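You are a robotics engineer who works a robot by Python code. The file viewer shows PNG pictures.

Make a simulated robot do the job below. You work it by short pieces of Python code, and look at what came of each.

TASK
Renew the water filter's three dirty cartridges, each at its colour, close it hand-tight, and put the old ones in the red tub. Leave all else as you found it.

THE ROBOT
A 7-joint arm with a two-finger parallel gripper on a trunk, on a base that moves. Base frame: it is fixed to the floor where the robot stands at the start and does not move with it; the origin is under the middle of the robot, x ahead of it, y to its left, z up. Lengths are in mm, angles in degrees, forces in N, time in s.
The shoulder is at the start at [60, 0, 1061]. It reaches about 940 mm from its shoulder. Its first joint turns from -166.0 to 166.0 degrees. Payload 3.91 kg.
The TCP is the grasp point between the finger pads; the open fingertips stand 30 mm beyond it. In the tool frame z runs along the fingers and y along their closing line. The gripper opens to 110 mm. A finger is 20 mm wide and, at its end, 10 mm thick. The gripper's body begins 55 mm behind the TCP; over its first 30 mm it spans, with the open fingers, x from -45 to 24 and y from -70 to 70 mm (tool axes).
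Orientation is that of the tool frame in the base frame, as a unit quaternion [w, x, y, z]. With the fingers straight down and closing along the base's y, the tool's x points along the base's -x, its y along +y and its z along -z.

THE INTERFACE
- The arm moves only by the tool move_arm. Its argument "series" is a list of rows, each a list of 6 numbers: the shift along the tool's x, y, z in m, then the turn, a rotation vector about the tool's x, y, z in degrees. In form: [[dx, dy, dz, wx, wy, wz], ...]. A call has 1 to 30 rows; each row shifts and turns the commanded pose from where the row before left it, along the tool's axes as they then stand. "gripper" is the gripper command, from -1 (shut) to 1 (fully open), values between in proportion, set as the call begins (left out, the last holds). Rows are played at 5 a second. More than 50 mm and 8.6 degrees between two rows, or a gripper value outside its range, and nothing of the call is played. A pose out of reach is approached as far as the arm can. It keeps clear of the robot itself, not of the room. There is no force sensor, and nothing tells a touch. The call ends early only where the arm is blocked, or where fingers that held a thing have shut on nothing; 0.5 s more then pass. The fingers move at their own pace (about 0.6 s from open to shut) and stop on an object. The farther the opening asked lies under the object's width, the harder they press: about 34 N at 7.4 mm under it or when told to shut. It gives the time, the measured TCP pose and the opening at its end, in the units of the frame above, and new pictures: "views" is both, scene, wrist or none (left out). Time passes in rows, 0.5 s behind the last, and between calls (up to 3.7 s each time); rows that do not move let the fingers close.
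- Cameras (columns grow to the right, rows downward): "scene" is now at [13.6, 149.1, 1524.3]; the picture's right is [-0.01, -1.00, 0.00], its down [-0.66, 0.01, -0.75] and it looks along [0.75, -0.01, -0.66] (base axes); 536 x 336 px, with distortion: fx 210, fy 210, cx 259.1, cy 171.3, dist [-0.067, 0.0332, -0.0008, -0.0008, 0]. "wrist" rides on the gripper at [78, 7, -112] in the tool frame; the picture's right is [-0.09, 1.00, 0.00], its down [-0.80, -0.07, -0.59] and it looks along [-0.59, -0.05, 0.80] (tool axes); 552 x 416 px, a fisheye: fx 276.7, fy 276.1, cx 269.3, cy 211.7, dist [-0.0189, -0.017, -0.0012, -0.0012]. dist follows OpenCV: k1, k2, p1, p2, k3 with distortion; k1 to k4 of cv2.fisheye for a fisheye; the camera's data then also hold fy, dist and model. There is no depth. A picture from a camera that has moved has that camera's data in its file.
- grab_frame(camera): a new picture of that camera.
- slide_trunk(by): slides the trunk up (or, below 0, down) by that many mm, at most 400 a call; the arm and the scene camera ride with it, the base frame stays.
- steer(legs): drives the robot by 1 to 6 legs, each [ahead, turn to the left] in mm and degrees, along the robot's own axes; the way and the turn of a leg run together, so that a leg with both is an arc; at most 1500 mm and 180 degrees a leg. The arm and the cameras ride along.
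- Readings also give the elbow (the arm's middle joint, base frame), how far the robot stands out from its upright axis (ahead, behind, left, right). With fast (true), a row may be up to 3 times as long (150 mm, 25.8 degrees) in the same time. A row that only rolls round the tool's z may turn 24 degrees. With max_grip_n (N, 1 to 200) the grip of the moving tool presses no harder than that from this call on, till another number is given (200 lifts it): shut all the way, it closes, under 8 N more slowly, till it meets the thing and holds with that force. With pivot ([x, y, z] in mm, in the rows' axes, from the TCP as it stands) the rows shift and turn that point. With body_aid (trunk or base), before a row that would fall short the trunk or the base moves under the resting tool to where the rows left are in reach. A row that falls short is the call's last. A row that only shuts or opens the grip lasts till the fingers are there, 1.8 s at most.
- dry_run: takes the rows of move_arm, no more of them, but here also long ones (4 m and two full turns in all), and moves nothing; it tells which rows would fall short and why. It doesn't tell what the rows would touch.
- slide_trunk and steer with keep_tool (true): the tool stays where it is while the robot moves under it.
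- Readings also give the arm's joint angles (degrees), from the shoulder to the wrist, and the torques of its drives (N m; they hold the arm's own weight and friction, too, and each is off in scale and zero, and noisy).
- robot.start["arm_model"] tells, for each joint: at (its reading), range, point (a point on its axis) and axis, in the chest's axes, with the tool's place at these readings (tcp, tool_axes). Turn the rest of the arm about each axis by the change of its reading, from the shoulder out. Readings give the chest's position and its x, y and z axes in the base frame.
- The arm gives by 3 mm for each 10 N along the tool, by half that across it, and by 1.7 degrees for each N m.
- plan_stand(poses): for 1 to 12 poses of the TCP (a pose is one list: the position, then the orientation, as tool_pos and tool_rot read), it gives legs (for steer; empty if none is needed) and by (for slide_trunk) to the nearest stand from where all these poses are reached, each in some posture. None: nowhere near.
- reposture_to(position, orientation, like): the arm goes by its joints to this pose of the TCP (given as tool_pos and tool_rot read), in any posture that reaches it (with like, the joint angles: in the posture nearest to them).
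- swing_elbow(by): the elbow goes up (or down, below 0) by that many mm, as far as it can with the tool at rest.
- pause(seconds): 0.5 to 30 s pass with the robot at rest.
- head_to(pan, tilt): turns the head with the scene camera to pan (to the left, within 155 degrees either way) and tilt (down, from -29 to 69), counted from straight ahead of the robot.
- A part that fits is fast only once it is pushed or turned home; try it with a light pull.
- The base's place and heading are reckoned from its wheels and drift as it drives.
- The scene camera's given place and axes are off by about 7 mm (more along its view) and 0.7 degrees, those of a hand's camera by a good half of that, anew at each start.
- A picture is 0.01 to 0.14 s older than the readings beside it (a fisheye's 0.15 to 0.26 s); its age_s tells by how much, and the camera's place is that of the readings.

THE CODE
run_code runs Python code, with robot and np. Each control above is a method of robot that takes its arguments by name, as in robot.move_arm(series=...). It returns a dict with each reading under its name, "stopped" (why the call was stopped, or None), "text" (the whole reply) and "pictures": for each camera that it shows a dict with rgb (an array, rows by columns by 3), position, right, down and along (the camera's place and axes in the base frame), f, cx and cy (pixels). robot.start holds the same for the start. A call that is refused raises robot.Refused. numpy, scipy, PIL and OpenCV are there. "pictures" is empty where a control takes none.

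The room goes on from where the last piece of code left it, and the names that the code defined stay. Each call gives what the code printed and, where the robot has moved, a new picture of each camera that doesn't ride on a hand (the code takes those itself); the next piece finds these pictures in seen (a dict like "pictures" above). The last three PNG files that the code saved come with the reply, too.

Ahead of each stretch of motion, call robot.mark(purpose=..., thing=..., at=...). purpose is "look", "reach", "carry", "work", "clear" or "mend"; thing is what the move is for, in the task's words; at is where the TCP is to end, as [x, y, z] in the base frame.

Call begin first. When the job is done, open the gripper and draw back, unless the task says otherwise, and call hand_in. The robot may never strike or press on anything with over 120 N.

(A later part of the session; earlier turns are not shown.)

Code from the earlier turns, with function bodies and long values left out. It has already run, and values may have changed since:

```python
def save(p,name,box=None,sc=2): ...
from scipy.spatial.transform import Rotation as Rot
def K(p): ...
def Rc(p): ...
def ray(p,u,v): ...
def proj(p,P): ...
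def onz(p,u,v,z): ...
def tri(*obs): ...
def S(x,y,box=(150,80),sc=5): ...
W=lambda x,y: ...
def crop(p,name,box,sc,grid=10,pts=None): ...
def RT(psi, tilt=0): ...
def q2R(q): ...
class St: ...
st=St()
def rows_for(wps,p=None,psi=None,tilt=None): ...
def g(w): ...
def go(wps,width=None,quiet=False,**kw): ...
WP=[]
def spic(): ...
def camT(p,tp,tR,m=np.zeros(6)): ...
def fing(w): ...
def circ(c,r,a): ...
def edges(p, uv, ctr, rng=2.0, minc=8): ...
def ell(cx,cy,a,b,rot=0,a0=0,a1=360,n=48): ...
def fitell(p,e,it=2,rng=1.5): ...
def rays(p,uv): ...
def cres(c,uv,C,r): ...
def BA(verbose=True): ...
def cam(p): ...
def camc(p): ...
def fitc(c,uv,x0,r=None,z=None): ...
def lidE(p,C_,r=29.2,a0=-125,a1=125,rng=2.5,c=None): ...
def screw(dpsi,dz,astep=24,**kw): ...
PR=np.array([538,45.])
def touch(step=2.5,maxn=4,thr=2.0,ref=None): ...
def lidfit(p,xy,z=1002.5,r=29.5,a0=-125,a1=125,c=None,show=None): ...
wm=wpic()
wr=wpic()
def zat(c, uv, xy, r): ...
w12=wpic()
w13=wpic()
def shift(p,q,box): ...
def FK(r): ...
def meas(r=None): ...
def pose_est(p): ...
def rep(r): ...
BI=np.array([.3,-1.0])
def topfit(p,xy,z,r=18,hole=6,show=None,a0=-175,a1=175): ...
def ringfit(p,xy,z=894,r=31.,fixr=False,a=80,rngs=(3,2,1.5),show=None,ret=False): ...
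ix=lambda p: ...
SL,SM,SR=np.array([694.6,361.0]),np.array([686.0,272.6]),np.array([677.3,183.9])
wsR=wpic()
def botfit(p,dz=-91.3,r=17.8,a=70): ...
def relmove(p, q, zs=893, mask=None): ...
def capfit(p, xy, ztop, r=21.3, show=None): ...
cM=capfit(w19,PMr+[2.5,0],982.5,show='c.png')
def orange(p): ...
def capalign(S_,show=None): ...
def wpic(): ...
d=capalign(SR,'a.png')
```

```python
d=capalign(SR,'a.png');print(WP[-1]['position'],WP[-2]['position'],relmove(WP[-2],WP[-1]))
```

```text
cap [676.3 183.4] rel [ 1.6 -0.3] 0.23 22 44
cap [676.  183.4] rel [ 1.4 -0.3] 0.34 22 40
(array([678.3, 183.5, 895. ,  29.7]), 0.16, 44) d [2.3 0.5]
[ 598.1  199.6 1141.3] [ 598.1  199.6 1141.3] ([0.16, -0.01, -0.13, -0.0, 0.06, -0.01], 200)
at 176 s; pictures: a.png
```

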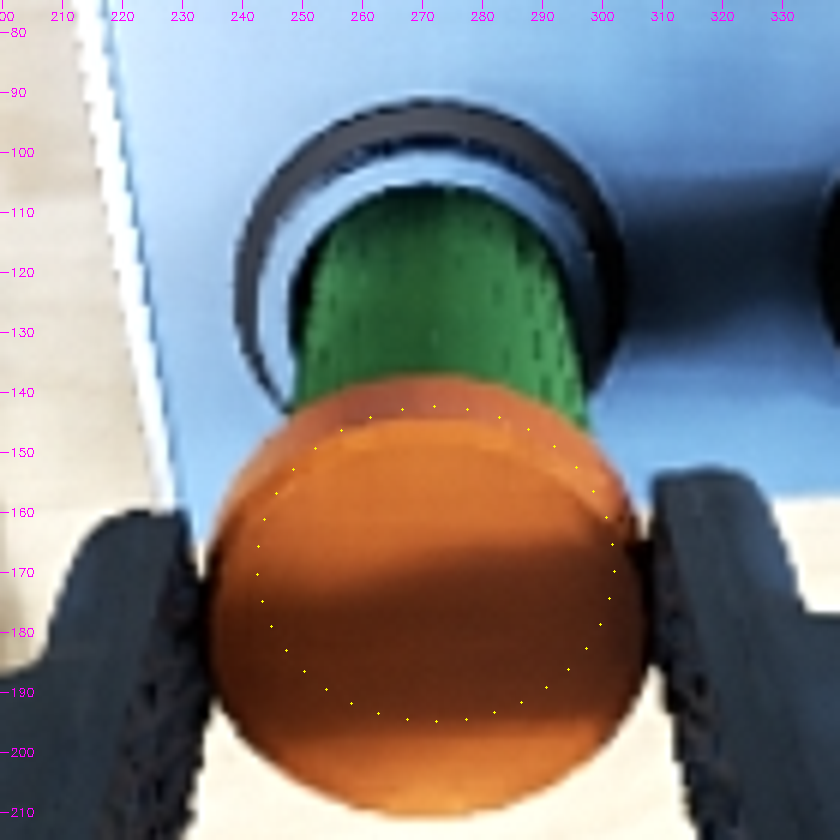

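```python
robot.mark(purpose='work',thing='cap of the right cartridge',at=[*SR,1019])
xy=st.p[:2]+[1.2,.3]
go([([*xy,1028.5],),([*xy,1021],None,None,2.5)])
d=capalign(SR,'a.png')
```

```text
t 177.4 cmd [ 674.4  184.5 1021. ] -6.0 0.0 at [ 675.4  181.5 1021.5] err [ 1.  -3.   0.5] rot [0.01, 0.11, 0.16] w 42.1 
   q [62.2, 25.8, 61.9, 114.6, -27.6, 56.0, 16.1] tau [-0.19, -11.55, 4.21, -5.99, -0.08, -0.1, 0.07]
cap [676.9 181. ] rel [ 1.6 -0.3] 0.22 22 44
cap [676.6 181. ] rel [ 1.4 -0.3] 0.34 22 40
(array([676.1, 181.3, 895. ,  29.7]), 0.18, 44) d [-0.6  0.7]
at 177 s; pictures: scene, a.png
```

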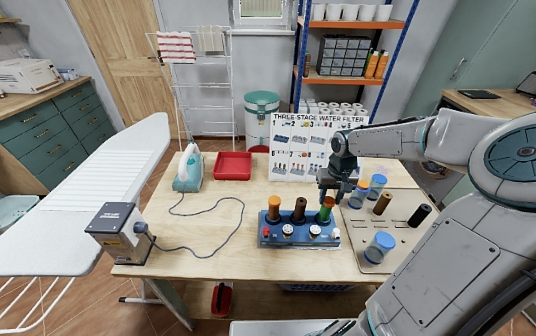

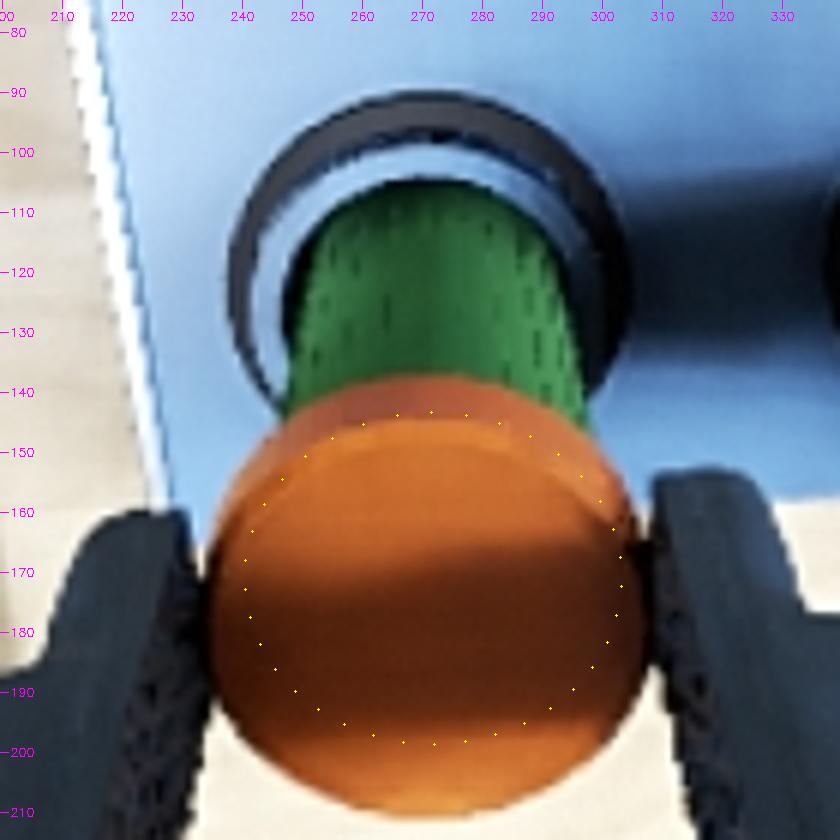

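```python
go([([*xy,1011.5],None,None,3.2)])
capalign(SR)
go([([*xy,1017],)],quiet=True)
robot.mark(purpose='clear',thing='cap of the right cartridge',at=[*SR,1048])
go([(None,),([*xy,1032],),([*xy,1048],)],width=57,quiet=True)
w20=wpic();capfit(w20,SR,998);print(ringfit(w20,SR,895,29.7,fixr=True))
robot.mark(purpose='reach',thing='dirty middle cartridge',at=[*SM,986])
go([([*(SM-BI),1046],)])
w21=wpic();topfit(w21,SM,995);print(ringfit(w21,SM,895,29.7,fixr=True))
for S_ in(SL,SR): capfit(w21,S_,998);print(ringfit(w21,S_,895,29.7,fixr=True))
crop(w21,'a.png',(90,60,460,220),3.6)
```

```text
t 178.2 cmd [ 674.4  184.5 1011.5] -6.0 0.0 at [ 675.7  182.5 1017.3] err [ 1.3 -2.   5.8] rot [-0.11, 0.01, 0.04] w 42.1 
   q [61.6, 26.0, 61.5, 115.0, -28.1, 55.4, 16.6] tau [-1.61, -6.29, 2.52, -1.42, 0.28, -0.49, 0.09]
cap [677.3 182. ] rel [ 1.7 -0.4] 0.22 22 44
cap [677.1 182. ] rel [ 1.5 -0.4] 0.32 22 40
(array([677.7, 182.4, 895. ,  29.7]), 0.11, 44) d [0.6 0.8]
cap [678.9 182. ] rel [ 3.5 -0.1] 0.72 21 44
(array([678.1, 182.5, 895. ,  29.7]), 0.23, 44)
t 181.0 cmd [ 685.7  273.6 1046. ] -6.0 0.0 at [ 688.5  270.  1045.6] err [ 2.8 -3.6 -0.4] rot [-0.23, 0.01, -0.07] w 57.0 
   q [52.6, 23.5, 64.6, 113.2, -25.1, 58.9, 26.2] tau [-0.13, -10.08, 4.13, -6.21, 0.07, -0.14, 0.01]
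r 18 (array([686.8, 276.8, 995. ,  17.9]), 0.7, 15) rel tool [ -2.1   7.  -50.4]
r 6 (array([687.7, 278.2, 995. ,   6.2]), 0.15, 44) rel tool [ -1.2   8.3 -50.4]
(array([687.8, 274.2, 895. ,  29.7]), 0.55, 18)
cap [696.4 367.3] rel [ 7.5 97.4] 0.37 21 43
(array([696.1, 362.5, 895. ,  29.7]), 0.62, 18)
cap [676.2 180.2] rel [-12.7 -89.6] 1.07 11 17
(array([676.7, 184. , 895. ,  29.7]), 0.61, 17)
at 181 s; pictures: scene, a.png
```

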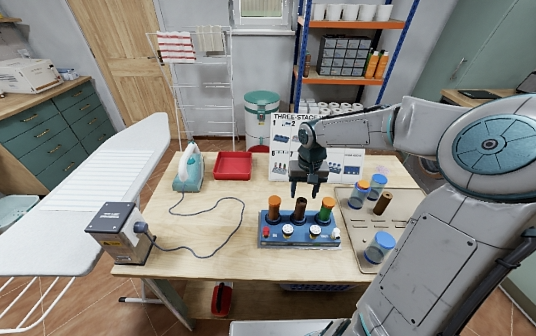

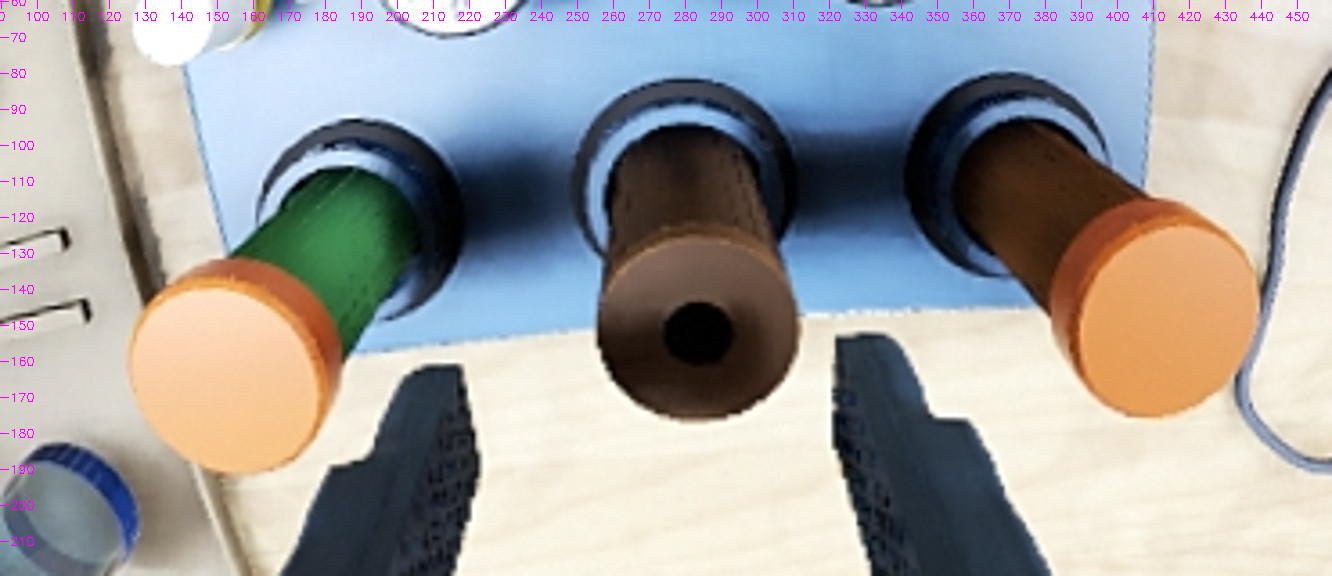

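```python
w22=wpic();print(w22['position'],w21['position'],relmove(w21,w22))
T=topfit(w22,SM+[1.5,3],995);print(ringfit(w22,T[:2],895,29.7,fixr=True))
for S_ in(SL,SR): capfit(w22,S_+T[:2]-SM,998);print(ringfit(w22,S_+T[:2]-SM,895,29.7,fixr=True))
```

```text
[ 612.9  285.1 1156.9] [ 612.9  285.1 1156.9] ([0.02, 0.06, -0.18, -0.02, 0.01, -0.01], 200)
r 18 (array([687.3, 278.2, 995. ,  18. ]), 0.31, 42) rel tool [ -1.6   8.4 -50.4]
r 6 (array([687.7, 278.2, 995. ,   6.2]), 0.17, 44) rel tool [ -1.2   8.3 -50.4]
(array([687.7, 278.3, 895. ,  29.7]), 0.15, 44)
cap [696.4 367.3] rel [ 7.5 97.4] 0.33 22 39
(array([696.7, 367.3, 895. ,  29.7]), 0.19, 44)
cap [677.5 189.3] rel [-11.4 -80.6] 0.3 21 44
(array([678.9, 189.3, 895. ,  29.7]), 0.14, 44)
at 181 s; pictures: none, as the robot has not moved
```

```python
def wpic(settle=True):
    if settle: st.r=robot.pause(seconds=0.5)
    p=robot.grab_frame(camera='wrist')['pictures']['wrist']
    p['tp']=meas();p['tR']=Rot.from_matrix([q2R(st.r['tool_rot']),FK(st.r)[1]]).mean().as_matrix();p['cmd']=(st.p.copy(),st.psi,st.tilt);WP.append(p);return p
w22=wpic();rep(st.r)
T=topfit(w22,SM,995);print(ringfit(w22,T[:2],895,29.7,fixr=True))
for S_ in(SL,SR): capfit(w22,S_+T[:2]-SM,998);print(ringfit(w22,S_+T[:2]-SM,895,29.7,fixr=True))
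crop(w22,'a.png',(90,60,460,220),3.6)
```

```text
t 181.5 cmd [ 685.7  273.6 1046. ] -6.0 0.0 at [ 688.5  269.6 1045.7] err [ 2.8 -4.  -0.3] rot [-0.11, 0.01, -0.07] w 57.0 
   q [52.8, 23.5, 64.7, 113.2, -25.0, 58.8, 26.0] tau [-0.01, -10.91, 4.08, -6.12, 0.03, -0.1, 0.01]
r 18 (array([685.6, 271.5, 995. ,  18. ]), 0.38, 42) rel tool [ -2.5   1.8 -50.6]
r 6 (array([686. , 271.5, 995. ,   6.2]), 0.19, 44) rel tool [ -2.1   1.9 -50.6]
(array([685.8, 271.5, 895. ,  29.7]), 0.15, 44)
cap [694.6 360.8] rel [ 6.5 91.1] 0.37 22 39
(array([694.7, 360.7, 895. ,  29.7]), 0.16, 44)
cap [676.  182.2] rel [-12.2 -87.4] 0.32 21 43
(array([677.2, 182.4, 895. ,  29.7]), 0.13, 44)
at 181 s; pictures: scene, a.png
```

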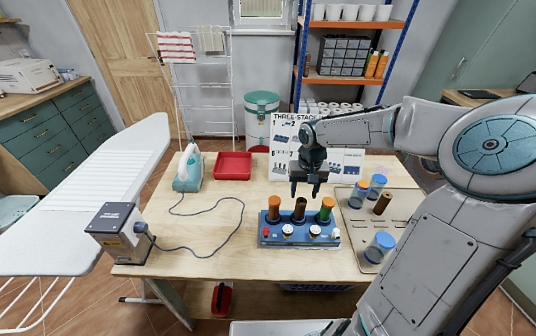

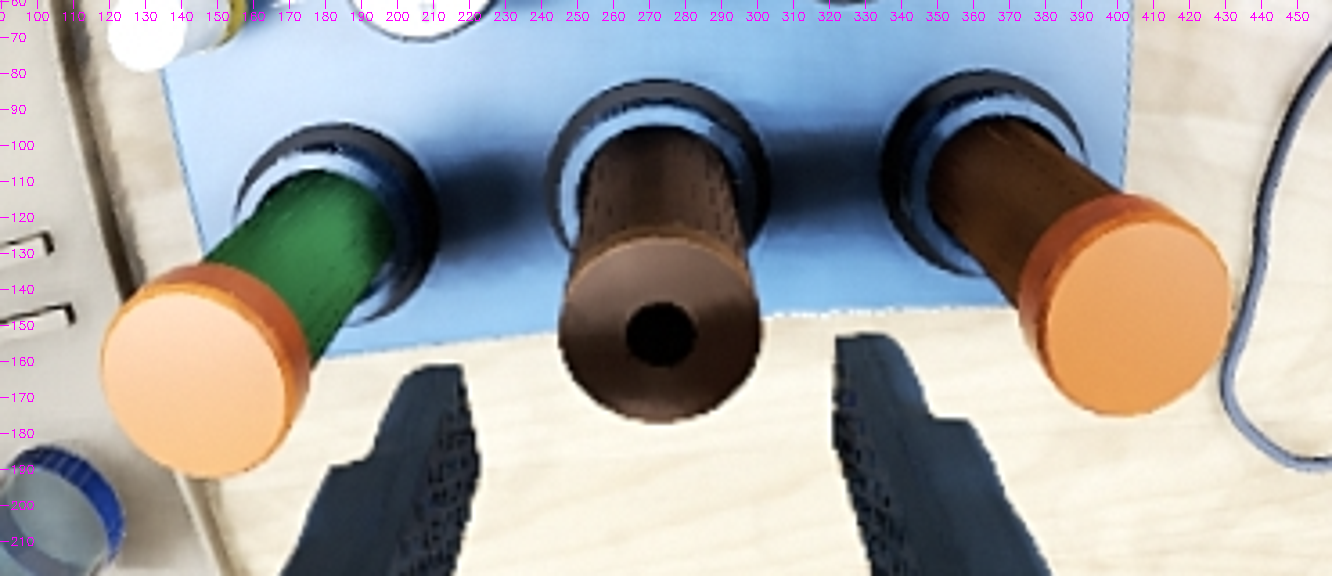

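```python
SL,SM,SR=np.array([694.7,360.7]),np.array([685.9,271.6]),np.array([677.2,182.5])
def trim(xy,z=None,tol=1.2,**kw):
    d=np.array(xy[:2])-meas()[:2]
    if np.linalg.norm(d)<tol: d=d*0
    return go([([*(st.p[:2]+d),st.p[2] if z is None else z],)],**kw)
BI=np.array([.9,-1.4])
go([([*(SM-BI),1020],),([*(SM-BI),990],None,None,15)],width=56)
trim(SM,985.5,quiet=True)
go([(None,)],width=0)
wgM=wpic();rep(st.r)
robot.mark(purpose='work',thing='dirty middle cartridge',at=[*SM,1020])
go([(st.p+[0,0,2],)])
wb=wpic();rep(st.r);print(relmove(wgM,wb),shift(wgM,wb,(60,190,150,240)),np.round(proj(camc(wb),[*SR,998])-proj(camc(wgM),[*SR,998]),2).tolist())
save(wb,'a.png')
```

```text
t 182.5 cmd [685. 273. 990.] -6.0 0.0 at [687.6 269.9 988.8] err [ 2.6 -3.1 -1.2] rot [-0.11, 0.01, -0.07] w 57.0 
   q [47.3, 27.9, 58.3, 117.3, -30.7, 51.5, 30.7] tau [0.08, -12.61, 4.67, -5.29, 0.1, -0.07, 0.0]
t 183.8 cmd [683.3 274.7 985.5] -6.0 0.0 at [686.  270.9 984.7] err [ 2.8 -3.8 -0.8] rot [-0.11, 0.01, -0.07] w 35.4 
   q [46.9, 28.0, 57.9, 117.8, -31.0, 50.8, 31.2] tau [-0.29, -12.01, 4.14, -5.73, -0.02, -0.02, 0.05]
t 184.3 cmd [683.3 274.7 985.5] -6.0 0.0 at [686.1 270.9 984.7] err [ 2.8 -3.8 -0.8] rot [-0.11, 0.01, -0.07] w 35.4 
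   q [46.9, 28.0, 57.9, 117.8, -31.0, 50.8, 31.2] tau [-0.15, -12.33, 4.15, -5.6, -0.02, -0.11, 0.03]
t 184.9 cmd [683.3 274.7 987.5] -6.0 0.0 at [687.  271.8 986.7] err [ 3.8 -2.9 -0.8] rot [-0.11, 0.01, -0.07] w 35.4 
   q [46.9, 27.8, 58.1, 117.7, -30.8, 51.0, 31.2] tau [-0.5, -12.53, 4.56, -5.9, 0.03, -0.07, 0.06]
t 185.4 cmd [683.3 274.7 987.5] -6.0 0.0 at [687.3 271.8 986.6] err [ 4.  -2.9 -0.9] rot [-0.11, 0.01, -0.07] w 35.4 
   q [46.9, 27.8, 58.1, 117.7, -30.8, 50.9, 31.2] tau [-0.25, -12.15, 4.33, -5.66, 0.05, -0.08, 0.06]
([0.67, 0.92, 1.83, 0.07, 0.28, 0.01], 195) [-0.12, -1.79] [[1.5, -2.33]]
at 185 s; pictures: scene, a.png
```

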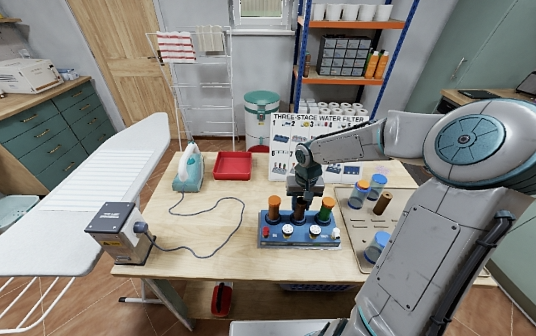

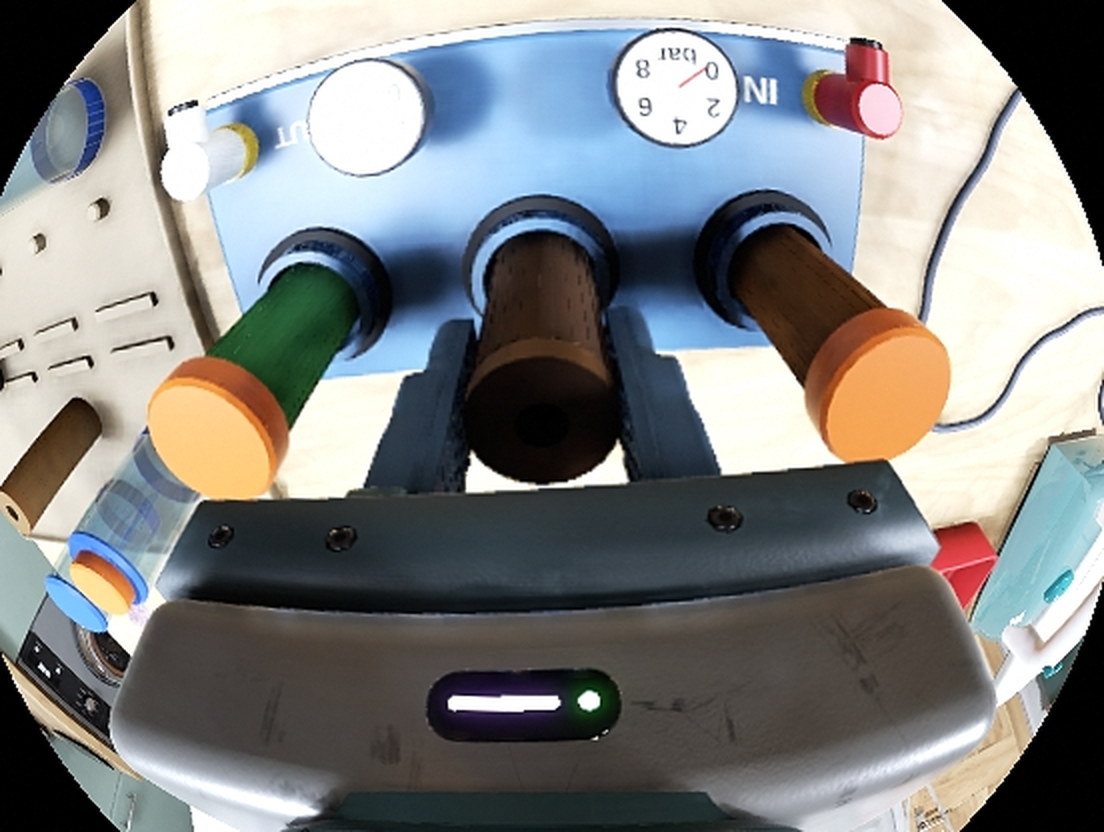

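```python
OM=np.array([735,-160.]);NB=np.array([648.5,-170.5])
print(tri((cam(w12),*W(95,391)),(cam(w13),*W(19,373)),(cam(wr),*W(1043,245))),onz(cam(WP[ix(wsR)+1]),*W(88,302),963.5))
robot.mark(purpose='carry',thing='dirty middle cartridge',at=[*OM,953])
xy=st.p[:2].copy()
go([([*xy,1012],None,None,9),([*xy,1085],),([686,245,1108],),([700,100,1108],-8),([722,-110,1085],-10),([*(OM-BI),1050],),([*(OM-BI),965],),([*(OM-BI),952],None,None,4.4)])
```

```text
(array([ 646.8, -168.9,  965.4]), [2.1, 3.0, 1.2]) [ 649.  -167.3  963.5]
t 190.0 cmd [ 734.1 -158.6  952. ] -10.0 0.0 at [ 735.1 -160.   953. ] err [ 1.  -1.4  1. ] rot [0.13, 0.22, -0.21] w 35.4 
   q [62.6, 59.9, 48.0, 62.4, -42.0, 74.0, -12.5] tau [-0.68, -23.57, 5.47, -4.53, 0.05, -0.09, 0.07]
at 190 s; pictures: scene
```

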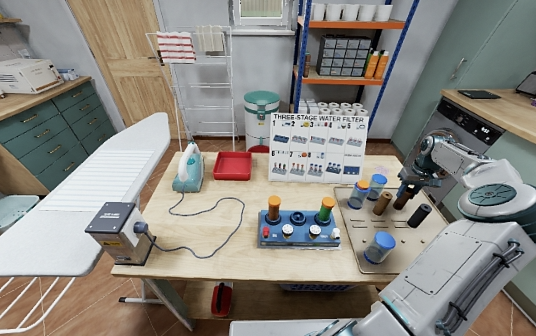

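```python
NB=np.array([648,-168.])
robot.mark(purpose='clear',thing='dirty middle cartridge',at=[*OM,1016])
go([(st.p-[0,0,.7],),(st.p+[0,0,34],None,None,17),(st.p+[0,0,64],)],width=56,quiet=True)
robot.mark(purpose='reach',thing='new black cartridge',at=[*NB,954])
go([([*(NB-BI),1016],),([*(NB-BI),1005],)])
w23=wpic();B=topfit(w23,NB,963.5,show='a.png');OMm=topfit(w23,OM,963.5,a0=-100,a1=100)
d=B[:2]-meas()[:2];assert np.linalg.norm(d)<7
go([([*(st.p[:2]+d),990],),([*(st.p[:2]+d),958],None,None,16)],quiet=True)
trim(B,953.5,quiet=True)
go([(None,)],width=0);zgB=meas()[2]
robot.mark(purpose='carry',thing='new black cartridge',at=[*SM,986])
go([(st.p+[0,0,20],),([648,-165,1040],),([650,-135,1080],),([672,100,1110],-6),([685,245,1110],),([*(SM-BI),1088],),([*(SM-BI),1030],None,None,30),([*(SM-BI),1012],)])
def cartalign(S_,zg,show=None):
    p=wpic();tp=pose_est(p)[0];f=ringfit(p,S_,895,29.7,fixr=True,show=show,rngs=(4,3,2,1.5));b=botfit(p,863.5-zg);d=f[0][:2]-tp[:2]-b[0];print('ring',f,'bottom',b,'d',d);return d
d=cartalign(SM,zgB,'b.png')
```

```text
t 192.8 cmd [ 647.1 -166.6 1005. ] -10.0 0.0 at [ 645.1 -167.5 1006.4] err [-2.  -0.9  1.4] rot [-0.11, 0.01, -0.1] w 56.3 
   q [76.1, 49.1, 51.7, 77.0, -38.6, 72.0, -15.8] tau [-0.7, -21.07, 5.77, -6.18, 0.05, 0.02, 0.01]
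r 18 (array([ 648.5, -170.1,  963.5,   18. ]), 0.37, 41) rel tool [  2.8  -2.8 -42.8]
r 6 (array([ 648.7, -170.1,  963.5,    6.3]), 0.16, 37) rel tool [  3.   -2.8 -42.8]
Traceback (most recent call last):
  File "code12", line 6, in fitc
    s=least_squares(lambda x:np.r_[cres(c,uv,*un(x)),1e-4*(x-x0)],np.array(x0,float),loss='soft_l1',f_scale=.4)
  File "code12", line 6, in <lambda>
    s=least_squares(lambda x:np.r_[cres(c,uv,*un(x)),1e-4*(x-x0)],np.array(x0,float),loss='soft_l1',f_scale=.4)
                                   ~~~~^^^^^^^^^^^^^
  File "code11", line 29, in cres
    d=rays(c,uv);o=c['position'];t=(C[2]-o[2])/d[:,2];P=o+d*t[:,None]
  File "code11", line 21, in rays
    uv=np.atleast_2d(uv);x=(uv[:,0]-p['cx'])/p['f'];y=(uv[:,1]-p['cy'])/p['fy'];td=np.hypot(x,y);t=td;k=p['dist']
                            ~~^^^^^
IndexError: index 0 is out of bounds for axis 1 with size 0
at 193 s; pictures: scene, a.png
```

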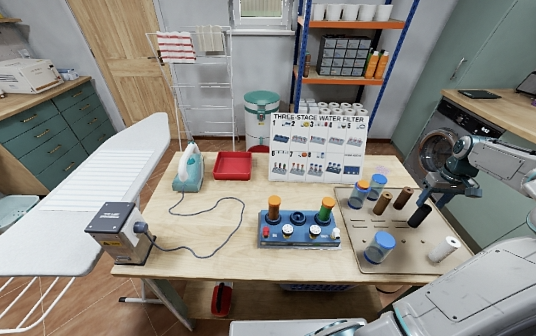

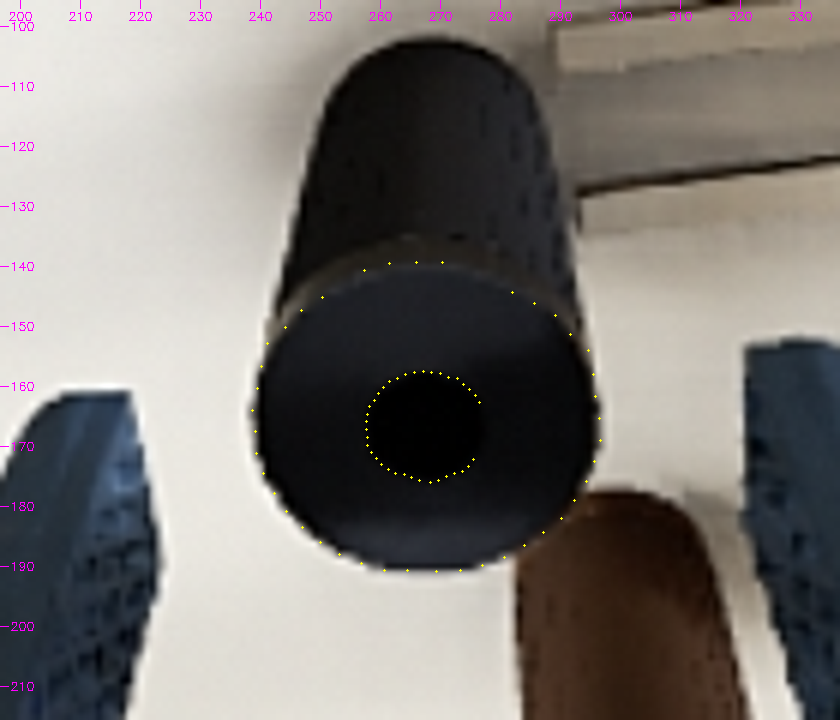

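```python
d=B[:2]-meas()[:2];assert np.linalg.norm(d)<7
go([([*(st.p[:2]+d),990],),([*(st.p[:2]+d),958],None,None,16)],quiet=True)
trim(B,953.5,quiet=True)
go([(None,)],width=0);zgB=meas()[2]
robot.mark(purpose='carry',thing='new black cartridge',at=[*SM,986])
go([(st.p+[0,0,20],),([648,-165,1040],),([650,-135,1080],),([672,100,1110],-6),([685,245,1110],),([*(SM-BI),1088],),([*(SM-BI),1030],None,None,30),([*(SM-BI),1012],)])
def cartalign(S_,zg,show=None):
    p=wpic();tp=pose_est(p)[0];f=ringfit(p,S_,895,29.7,fixr=True,show=show,rngs=(4,3,2,1.5))
    try: b=botfit(p,863.5-zg)
    except Exception as ex: b=(np.zeros(2),'none')
    d=f[0][:2]-tp[:2]-b[0];print('ring',f,'bottom',b,'d',d);return d
d=cartalign(SM,zgB,'b.png')
```

```text
t 195.6 cmd [ 649.6 -167.5  953.5] -10.0 0.0 at [ 649.9 -169.8  954.8] err [ 0.3 -2.2  1.3] rot [0.0, 0.0, -0.1] w 34.2 
   q [74.5, 52.5, 48.6, 78.8, -40.4, 66.7, -14.4] tau [-0.42, -21.24, 6.17, -5.49, -0.06, -0.11, 0.03]
t 199.9 cmd [ 685.  273. 1012.] -6.0 0.0 at [ 685.3  268.6 1011.4] err [ 0.3 -4.4 -0.6] rot [0.1, -0.23, 0.04] w 34.2 
   q [50.3, 25.9, 61.5, 116.3, -28.3, 54.0, 28.7] tau [0.09, -11.73, 4.37, -6.11, 0.09, -0.02, -0.01]
ring (array([686.2, 271.4, 895. ,  29.7]), 0.16, 44) bottom (array([-0.8, -0.3]), (0.33, 38)) d [1.2 3. ]
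at 200 s; pictures: scene, b.png
```

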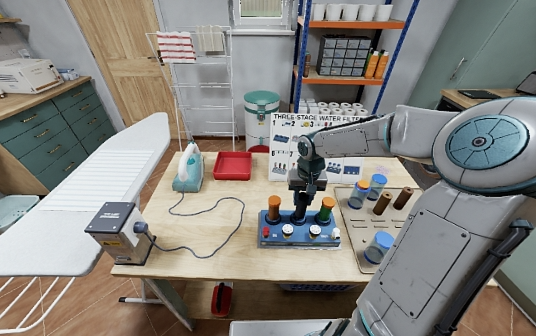

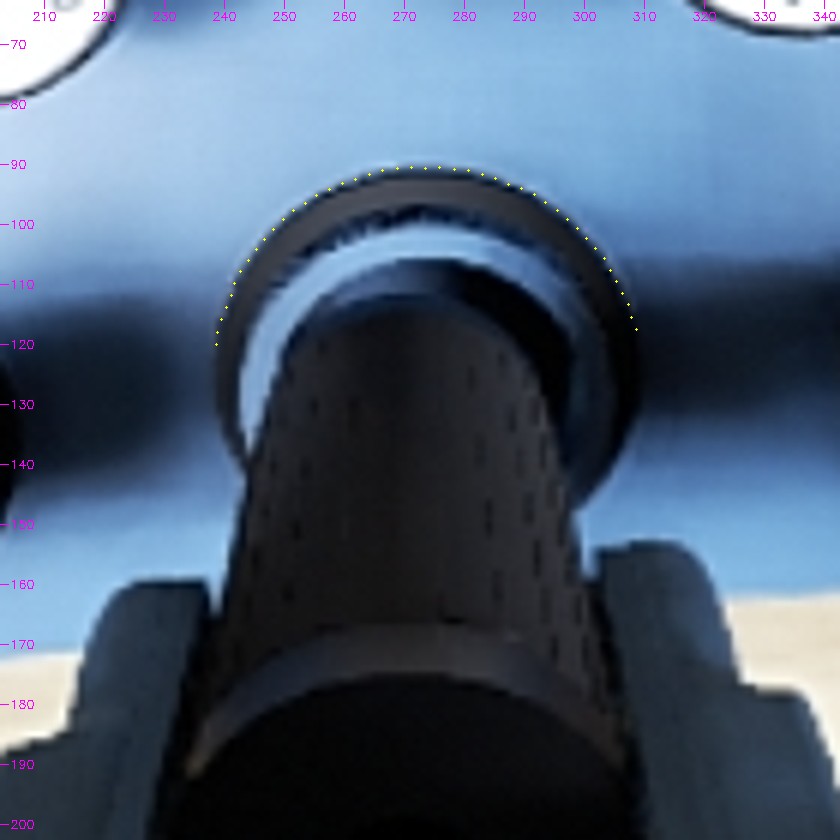

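```python
xy=st.p[:2]+d
go([([*xy,1008],),([*xy,994],None,None,4.7)])
assert meas()[2]-st.p[2]<3.5
robot.mark(purpose='work',thing='new black cartridge',at=[*SM,986])
go([([*xy,977],None,None,3.5)])
wb=wpic(False);crop(wb,'a.png',(180,70,360,250),5)
```

```text
t 201.5 cmd [686.2 276.  994. ] -6.0 0.0 at [687.3 272.3 994.8] err [ 1.1 -3.7  0.8] rot [-0.01, -0.23, 0.04] w 34.2 
   q [47.7, 27.5, 59.3, 117.1, -30.3, 52.0, 30.7] tau [-0.7, -12.68, 4.36, -5.59, -0.03, -0.24, 0.08]
t 202.9 cmd [686.2 276.  977. ] -6.0 0.0 at [688.2 273.6 984.6] err [ 2.  -2.4  7.6] rot [-0.01, -0.23, 0.04] w 34.2 
   q [47.0, 29.1, 59.0, 117.5, -32.3, 51.3, 32.5] tau [-2.38, -5.38, 2.65, 0.04, 0.45, -0.9, 0.1]
at 203 s; pictures: scene, a.png
```

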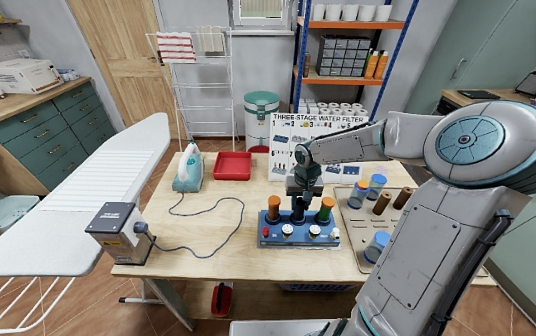

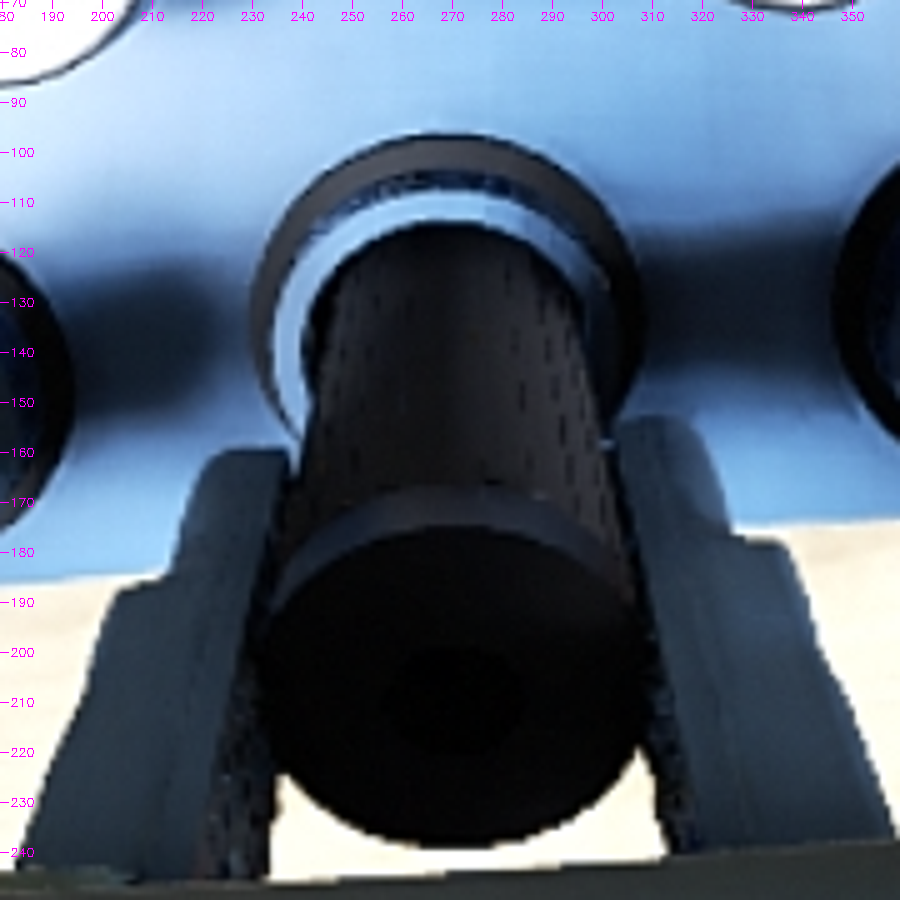

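```python
xy=xy-[1.5,1.5]
go([([*xy,983],None,None,7)],quiet=True)
robot.mark(purpose='clear',thing='new black cartridge',at=[*SM,1046])
go([(None,),([*xy,1015],None,None,17),([*xy,1046],)],width=57,quiet=True)
BI2=np.array([1.5,-3.])
robot.mark(purpose='reach',thing='cap of the left cartridge',at=[*SL,1018])
go([([*(SL-BI2),1046],),([*(SL-BI2),1024],None,None,12)])
w24=wpic();capfit(w24,SL,998);T=topfit(w24,SM,995,hole=0);print(ringfit(w24,SM,895,29.7,fixr=True))
trim(SL,st.p[2]+1018.3-meas()[2],quiet=True)
go([(None,)],width=0);zgc=meas()[2]
xy=st.p[:2].copy()
robot.mark(purpose='carry',thing='cap of the left cartridge',at=[*PR,1002])
PRr=np.array([538.7,45.3])
go([([*xy,1034],None,None,6),([*xy,1056],),([552,72,1050],13),([*(PRr-BI),1028],15),([*(PRr-BI),1010],),([*(PRr-BI),zgc-15.7-2],None,None,3.3)])
wb=wpic(False);crop(wb,'a.png',(180,70,360,230),5);save(w24,'b.png')
```

```text
t 206.2 cmd [ 693.2  363.7 1024. ] -6.0 0.0 at [ 694.3  362.4 1023.8] err [ 1.1 -1.3 -0.2] rot [0.0, 0.0, 0.04] w 57.3 
   q [37.0, 26.8, 61.6, 112.8, -28.1, 57.1, 40.6] tau [0.09, -12.09, 4.45, -6.23, 0.07, -0.11, 0.03]
cap [695.4 361.2] rel [ 0.6 -0.8] 0.49 22 44
r 18 (array([686.8, 273.3, 995. ,  18. ]), 0.24, 40) rel tool [ -8.  -88.7 -29.1]
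(array([687.2, 272.1, 895. ,  29.7]), 0.14, 44)
t 208.4 cmd [ 693.4  362.5 1018.2] -6.0 0.0 at [ 694.9  360.5 1018.1] err [ 1.5 -1.9 -0.1] rot [-0.11, 0.01, 0.04] w 41.9 
   q [36.6, 27.2, 60.9, 113.2, -28.7, 56.4, 40.8] tau [-0.45, -11.8, 4.22, -5.74, -0.01, -0.1, 0.03]
t 212.1 cmd [ 537.8   46.7 1000.4] 15.0 0.0 at [ 538.8   44.2 1002.1] err [ 1.  -2.5  1.7] rot [0.11, 0.01, -0.18] w 41.9 
   q [101.7, 25.5, 74.5, 125.9, -31.9, 51.5, -25.7] tau [-0.74, -7.75, 3.49, -4.65, -0.07, -0.07, -0.02]
at 212 s; pictures: scene, a.png, b.png
```

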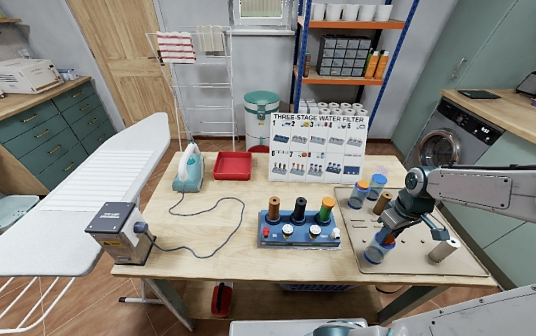

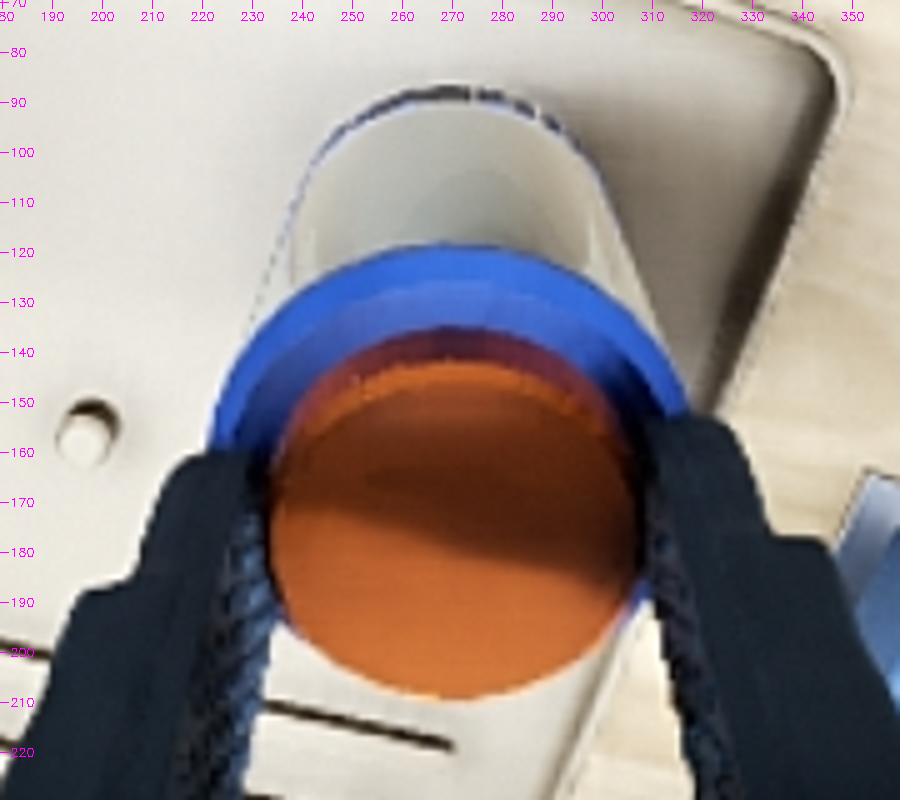

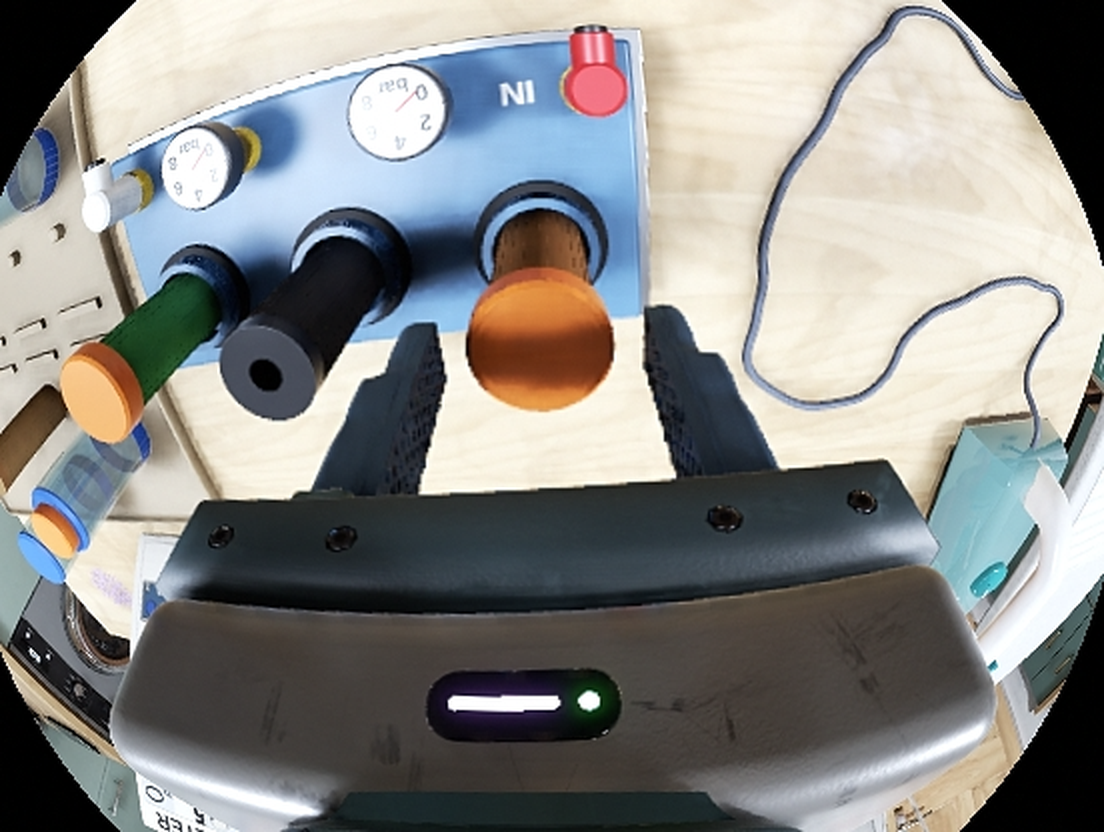

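```python
BI=np.array([1.,-2.])
cL=capfit(orange(wb),meas()[:2]+[1,0],982.5)
robot.mark(purpose='clear',thing='cap of the left cartridge',at=[*PR,1040])
go([(None,),(st.p+[0,0,18],),(st.p+[0,0,40],)],width=56,quiet=True)
robot.mark(purpose='reach',thing='cap of the middle cartridge',at=[*cM,1003])
cM=np.array([764.3,14.0])
go([([*(cM-BI),1040],-6),([*(cM-BI),1010],None,None,15)])
wa=wpic();cM2=capfit(orange(wa),cM,982.5,show='b.png');assert np.linalg.norm(cM2-cM)<3
trim(cM2,st.p[2]+1003.2-meas()[2],quiet=True)
go([(None,)],width=0)
capoff=982.5-meas()[2]
robot.mark(purpose='carry',thing='cap of the middle cartridge',at=[*SM,1018])
go([(st.p+[0,0,15],),([760,30,1050],),([*(SM-BI),1052],),([*(SM-BI),1036],)])
crel=np.zeros(2);d=capalign(SM,'a.png')
```

```text
cap [538.6  44.4] rel [-0. -0.] 0.65 20 42
t 215.5 cmd [ 763.3   16.  1010. ] -6.0 0.0 at [ 763.1   12.1 1010.6] err [-0.2 -3.9  0.6] rot [-0.01, -0.11, 0.04] w 55.6 
   q [58.6, 45.9, 53.7, 83.7, -38.1, 69.8, 2.7] tau [-0.12, -19.53, 6.0, -5.39, -0.03, -0.16, 0.06]
cap [762.8  13.6] rel [-0.7  1.6] 0.6 11 44
t 217.5 cmd [ 762.8   17.5 1002.8] -6.0 0.0 at [ 762.7   13.7 1004.1] err [-0.1 -3.8  1.2] rot [0.11, -0.12, 0.04] w 42.1 
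   q [58.4, 46.2, 53.3, 84.3, -38.3, 68.9, 3.0] tau [-0.3, -19.84, 6.06, -5.93, 0.03, -0.05, 0.0]
t 219.8 cmd [ 684.9  273.6 1036. ] -6.0 0.0 at [ 686.   271.8 1036.4] err [ 1.1 -1.8  0.4] rot [0.11, -0.12, -0.07] w 42.1 
   q [52.9, 24.7, 65.4, 114.3, -26.6, 57.8, 27.8] tau [0.29, -10.69, 4.29, -5.97, 0.02, -0.15, 0.03]
cap [686.4 271.3] rel [ 0.2 -0.1] 0.45 22 44
cap [686.2 271.3] rel [ 0.  -0.2] 0.48 21 43
(array([685.9, 271.4, 895. ,  29.7]), 0.13, 44) d [-0.3  0.6]
at 220 s; pictures: scene, b.png, a.png
```

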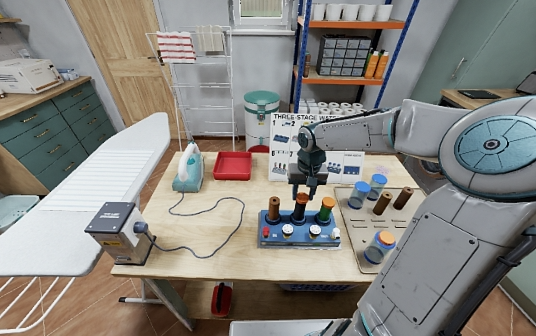

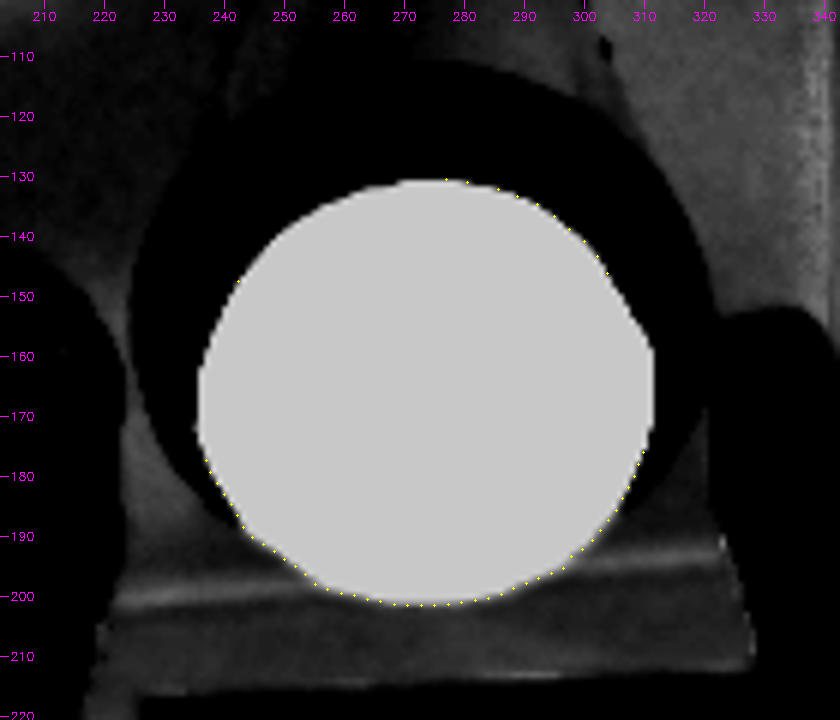

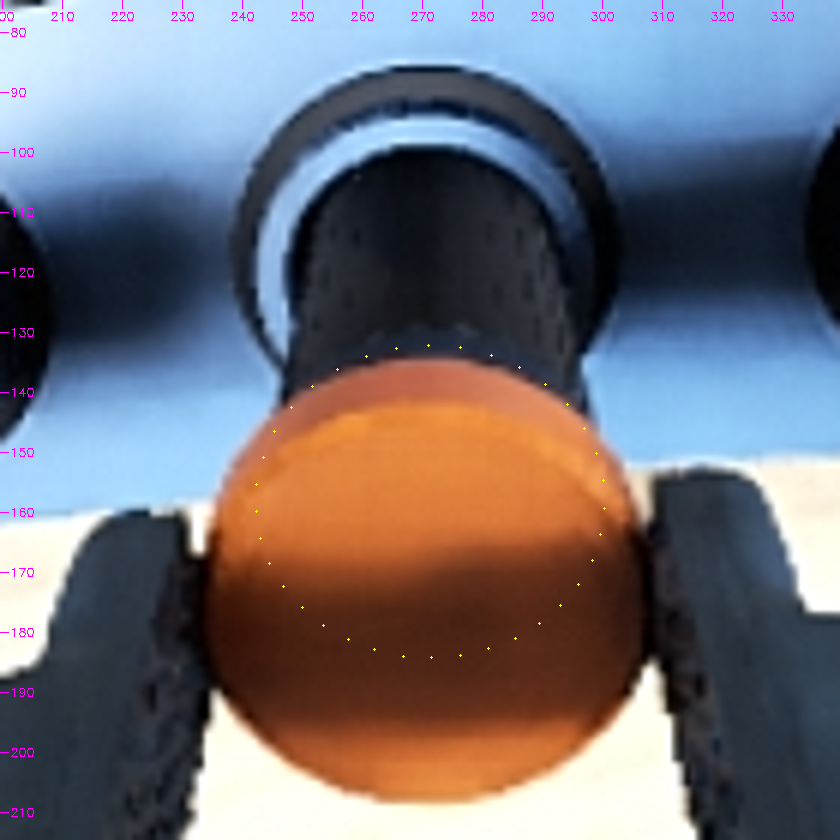

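```python
def presscap(S_,name,d):
    robot.mark(purpose='work',thing=name,at=[*S_,1018])
    xy=st.p[:2]+d*.7
    go([([*xy,1031],),([*xy,1022],None,None,3)])
    assert meas()[2]-st.p[2]<3
    go([([*xy,1012],None,None,3.4)])
    assert abs(meas()[2]+capoff-997)<2
    go([([*xy,1017.5],)],quiet=True)
    robot.mark(purpose='clear',thing=name,at=[*S_,1048])
    go([(None,),([*xy,1032],),([*xy,1048],)],width=57,quiet=True)
presscap(SM,'cap of the middle cartridge',d)
robot.mark(purpose='reach',thing='dirty left cartridge',at=[*SL,986])
go([([*(SL-BI),1046],),([*(SL-BI),1034],)])
assert np.linalg.norm(meas()[:2]-SL)<5
go([([*(SL-BI),990],None,None,22)])
w25=wpic();T=topfit(w25,SL,995);print(ringfit(w25,SL,895,29.7,fixr=True));assert np.linalg.norm(T[:2]-SL)<3
trim(SL,985.5,quiet=True)
go([(None,)],width=0);zgo=meas()[2]
save(w25,'a.png')
```

```text
t 221.4 cmd [ 684.7  274.  1022. ] -6.0 0.0 at [ 686.2  272.3 1022.7] err [ 1.5 -1.7  0.7] rot [0.11, -0.12, -0.07] w 42.1 
   q [51.5, 25.7, 63.7, 115.4, -28.0, 55.9, 29.0] tau [-0.31, -11.09, 4.1, -5.81, -0.06, -0.14, 0.07]
t 222.1 cmd [ 684.7  274.  1012. ] -6.0 0.0 at [ 687.4  272.6 1018.7] err [ 2.8 -1.4  6.7] rot [-0.12, -0.11, 0.04] w 42.1 
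   q [50.5, 26.3, 62.9, 115.4, -28.7, 55.6, 29.6] tau [-1.32, -6.54, 2.81, -1.77, 0.14, -0.84, 0.08]
t 225.0 cmd [ 693.7  362.7 1034. ] -6.0 0.0 at [ 694.5  360.4 1034.4] err [ 0.8 -2.3  0.4] rot [-0.12, -0.11, -0.07] w 56.9 
   q [38.5, 26.3, 63.3, 112.2, -27.7, 58.6, 40.3] tau [-0.11, -11.28, 4.28, -6.23, 0.02, -0.12, 0.0]
t 225.9 cmd [693.7 362.7 990. ] -6.0 0.0 at [695.3 361.  989.5] err [ 1.6 -1.7 -0.5] rot [-0.12, -0.11, -0.07] w 56.9 
   q [34.3, 29.8, 58.4, 115.0, -32.0, 53.0, 43.6] tau [0.09, -13.22, 4.66, -5.5, 0.11, -0.13, -0.01]
r 18 (array([695.8, 360.7, 995. ,  17.9]), 0.31, 41) rel tool [-0.2  0.1  5.4]
r 6 (array([695.9, 360.7, 995. ,   6.2]), 0.16, 44) rel tool [-0.1  0.   5.4]
(array([696.3, 360.6, 895. ,  29.7]), 0.16, 44)
t 227.9 cmd [693.7 362.7 985.5] -6.0 0.0 at [695.9 360.2 986.3] err [ 2.2 -2.5  0.8] rot [-0.12, -0.11, 0.04] w 35.0 
   q [34.0, 30.1, 57.9, 115.1, -32.4, 52.5, 43.8] tau [-0.07, -12.82, 4.5, -5.52, 0.02, -0.1, 0.05]
at 228 s; pictures: scene, a.png
```

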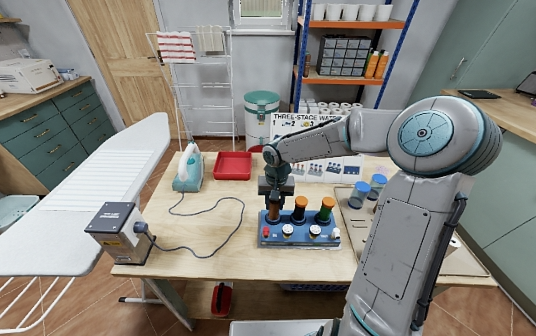

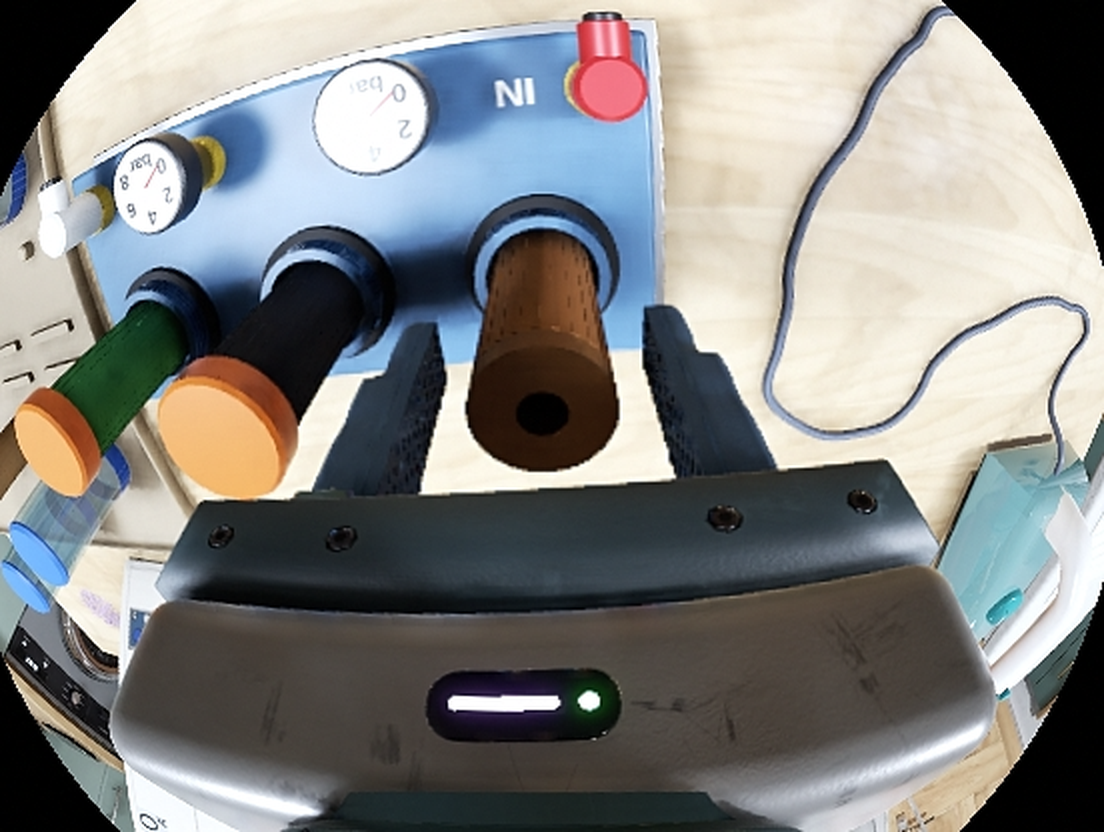

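```python
OL=np.array([532,-60.])
NW=tri((cam(w12),*W(93,149)),(cam(wr),*W(1003,400)),(cam(wm),*W(982,497)));print(NW,onz(cam(w12),*W(93,149),963.5));NW=onz(cam(w12),*W(93,149),963.5)[:2]
robot.mark(purpose='carry',thing='dirty left cartridge',at=[*OL,954])
xy=st.p[:2].copy()
go([([*xy,1012],None,None,9),([*xy,1085],),([684,336,1108],),([580,50,1108],-12),([540,-45,1090],-15),([*(OL-BI),1055],),([*(OL-BI),966],),([*(OL-BI),zgo-31.3-2],None,None,4.4)])
assert abs(meas()[2]-(zgo-31.3))<1.6
robot.mark(purpose='clear',thing='dirty left cartridge',at=[*OL,1016])
OLm=meas()[:2]
go([(st.p-[0,0,.7],),(st.p+[0,0,34],None,None,17),(st.p+[0,0,64],)],width=56,quiet=True)
robot.mark(purpose='reach',thing='new white cartridge',at=[*NW,954])
go([([*(NW-BI),1016],),([*(NW-BI),1005],)])
w26=wpic();B=topfit(w26,NW,963.5,show='a.png');save(w26,'b.png')
```

```text
(array([ 516.8, -159.1,  967.2]), [0.9, 1.8, 1.9]) [ 518.2 -163.9  963.5]
t 232.6 cmd [531. -58. 953.] -15.0 0.0 at [532.5 -57.  954.3] err [1.5 1.  1.2] rot [-0.1, 0.13, -0.06] w 35.0 
   q [91.6, 33.4, 53.7, 115.6, -36.0, 49.1, -5.9] tau [-0.56, -12.35, 3.87, -4.54, -0.15, -0.13, 0.07]
t 235.6 cmd [ 517.2 -161.9 1005. ] -15.0 0.0 at [ 518.2 -164.6 1003.8] err [ 1.  -2.7 -1.2] rot [0.0, 0.0, -0.06] w 56.7 
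   q [94.4, 39.4, 53.7, 95.8, -35.0, 63.1, -18.8] tau [0.18, -17.68, 5.76, -5.52, -0.08, -0.14, 0.07]
r 18 (array([ 517.5, -162. ,  963.5,   18. ]), 0.31, 40) rel tool [ -1.2   1.9 -40.5]
r 6 (array([ 517.7, -162.1,  963.5,    6.1]), 0.17, 44) rel tool [ -0.9   1.8 -40.5]
at 236 s; pictures: scene, a.png, b.png
```

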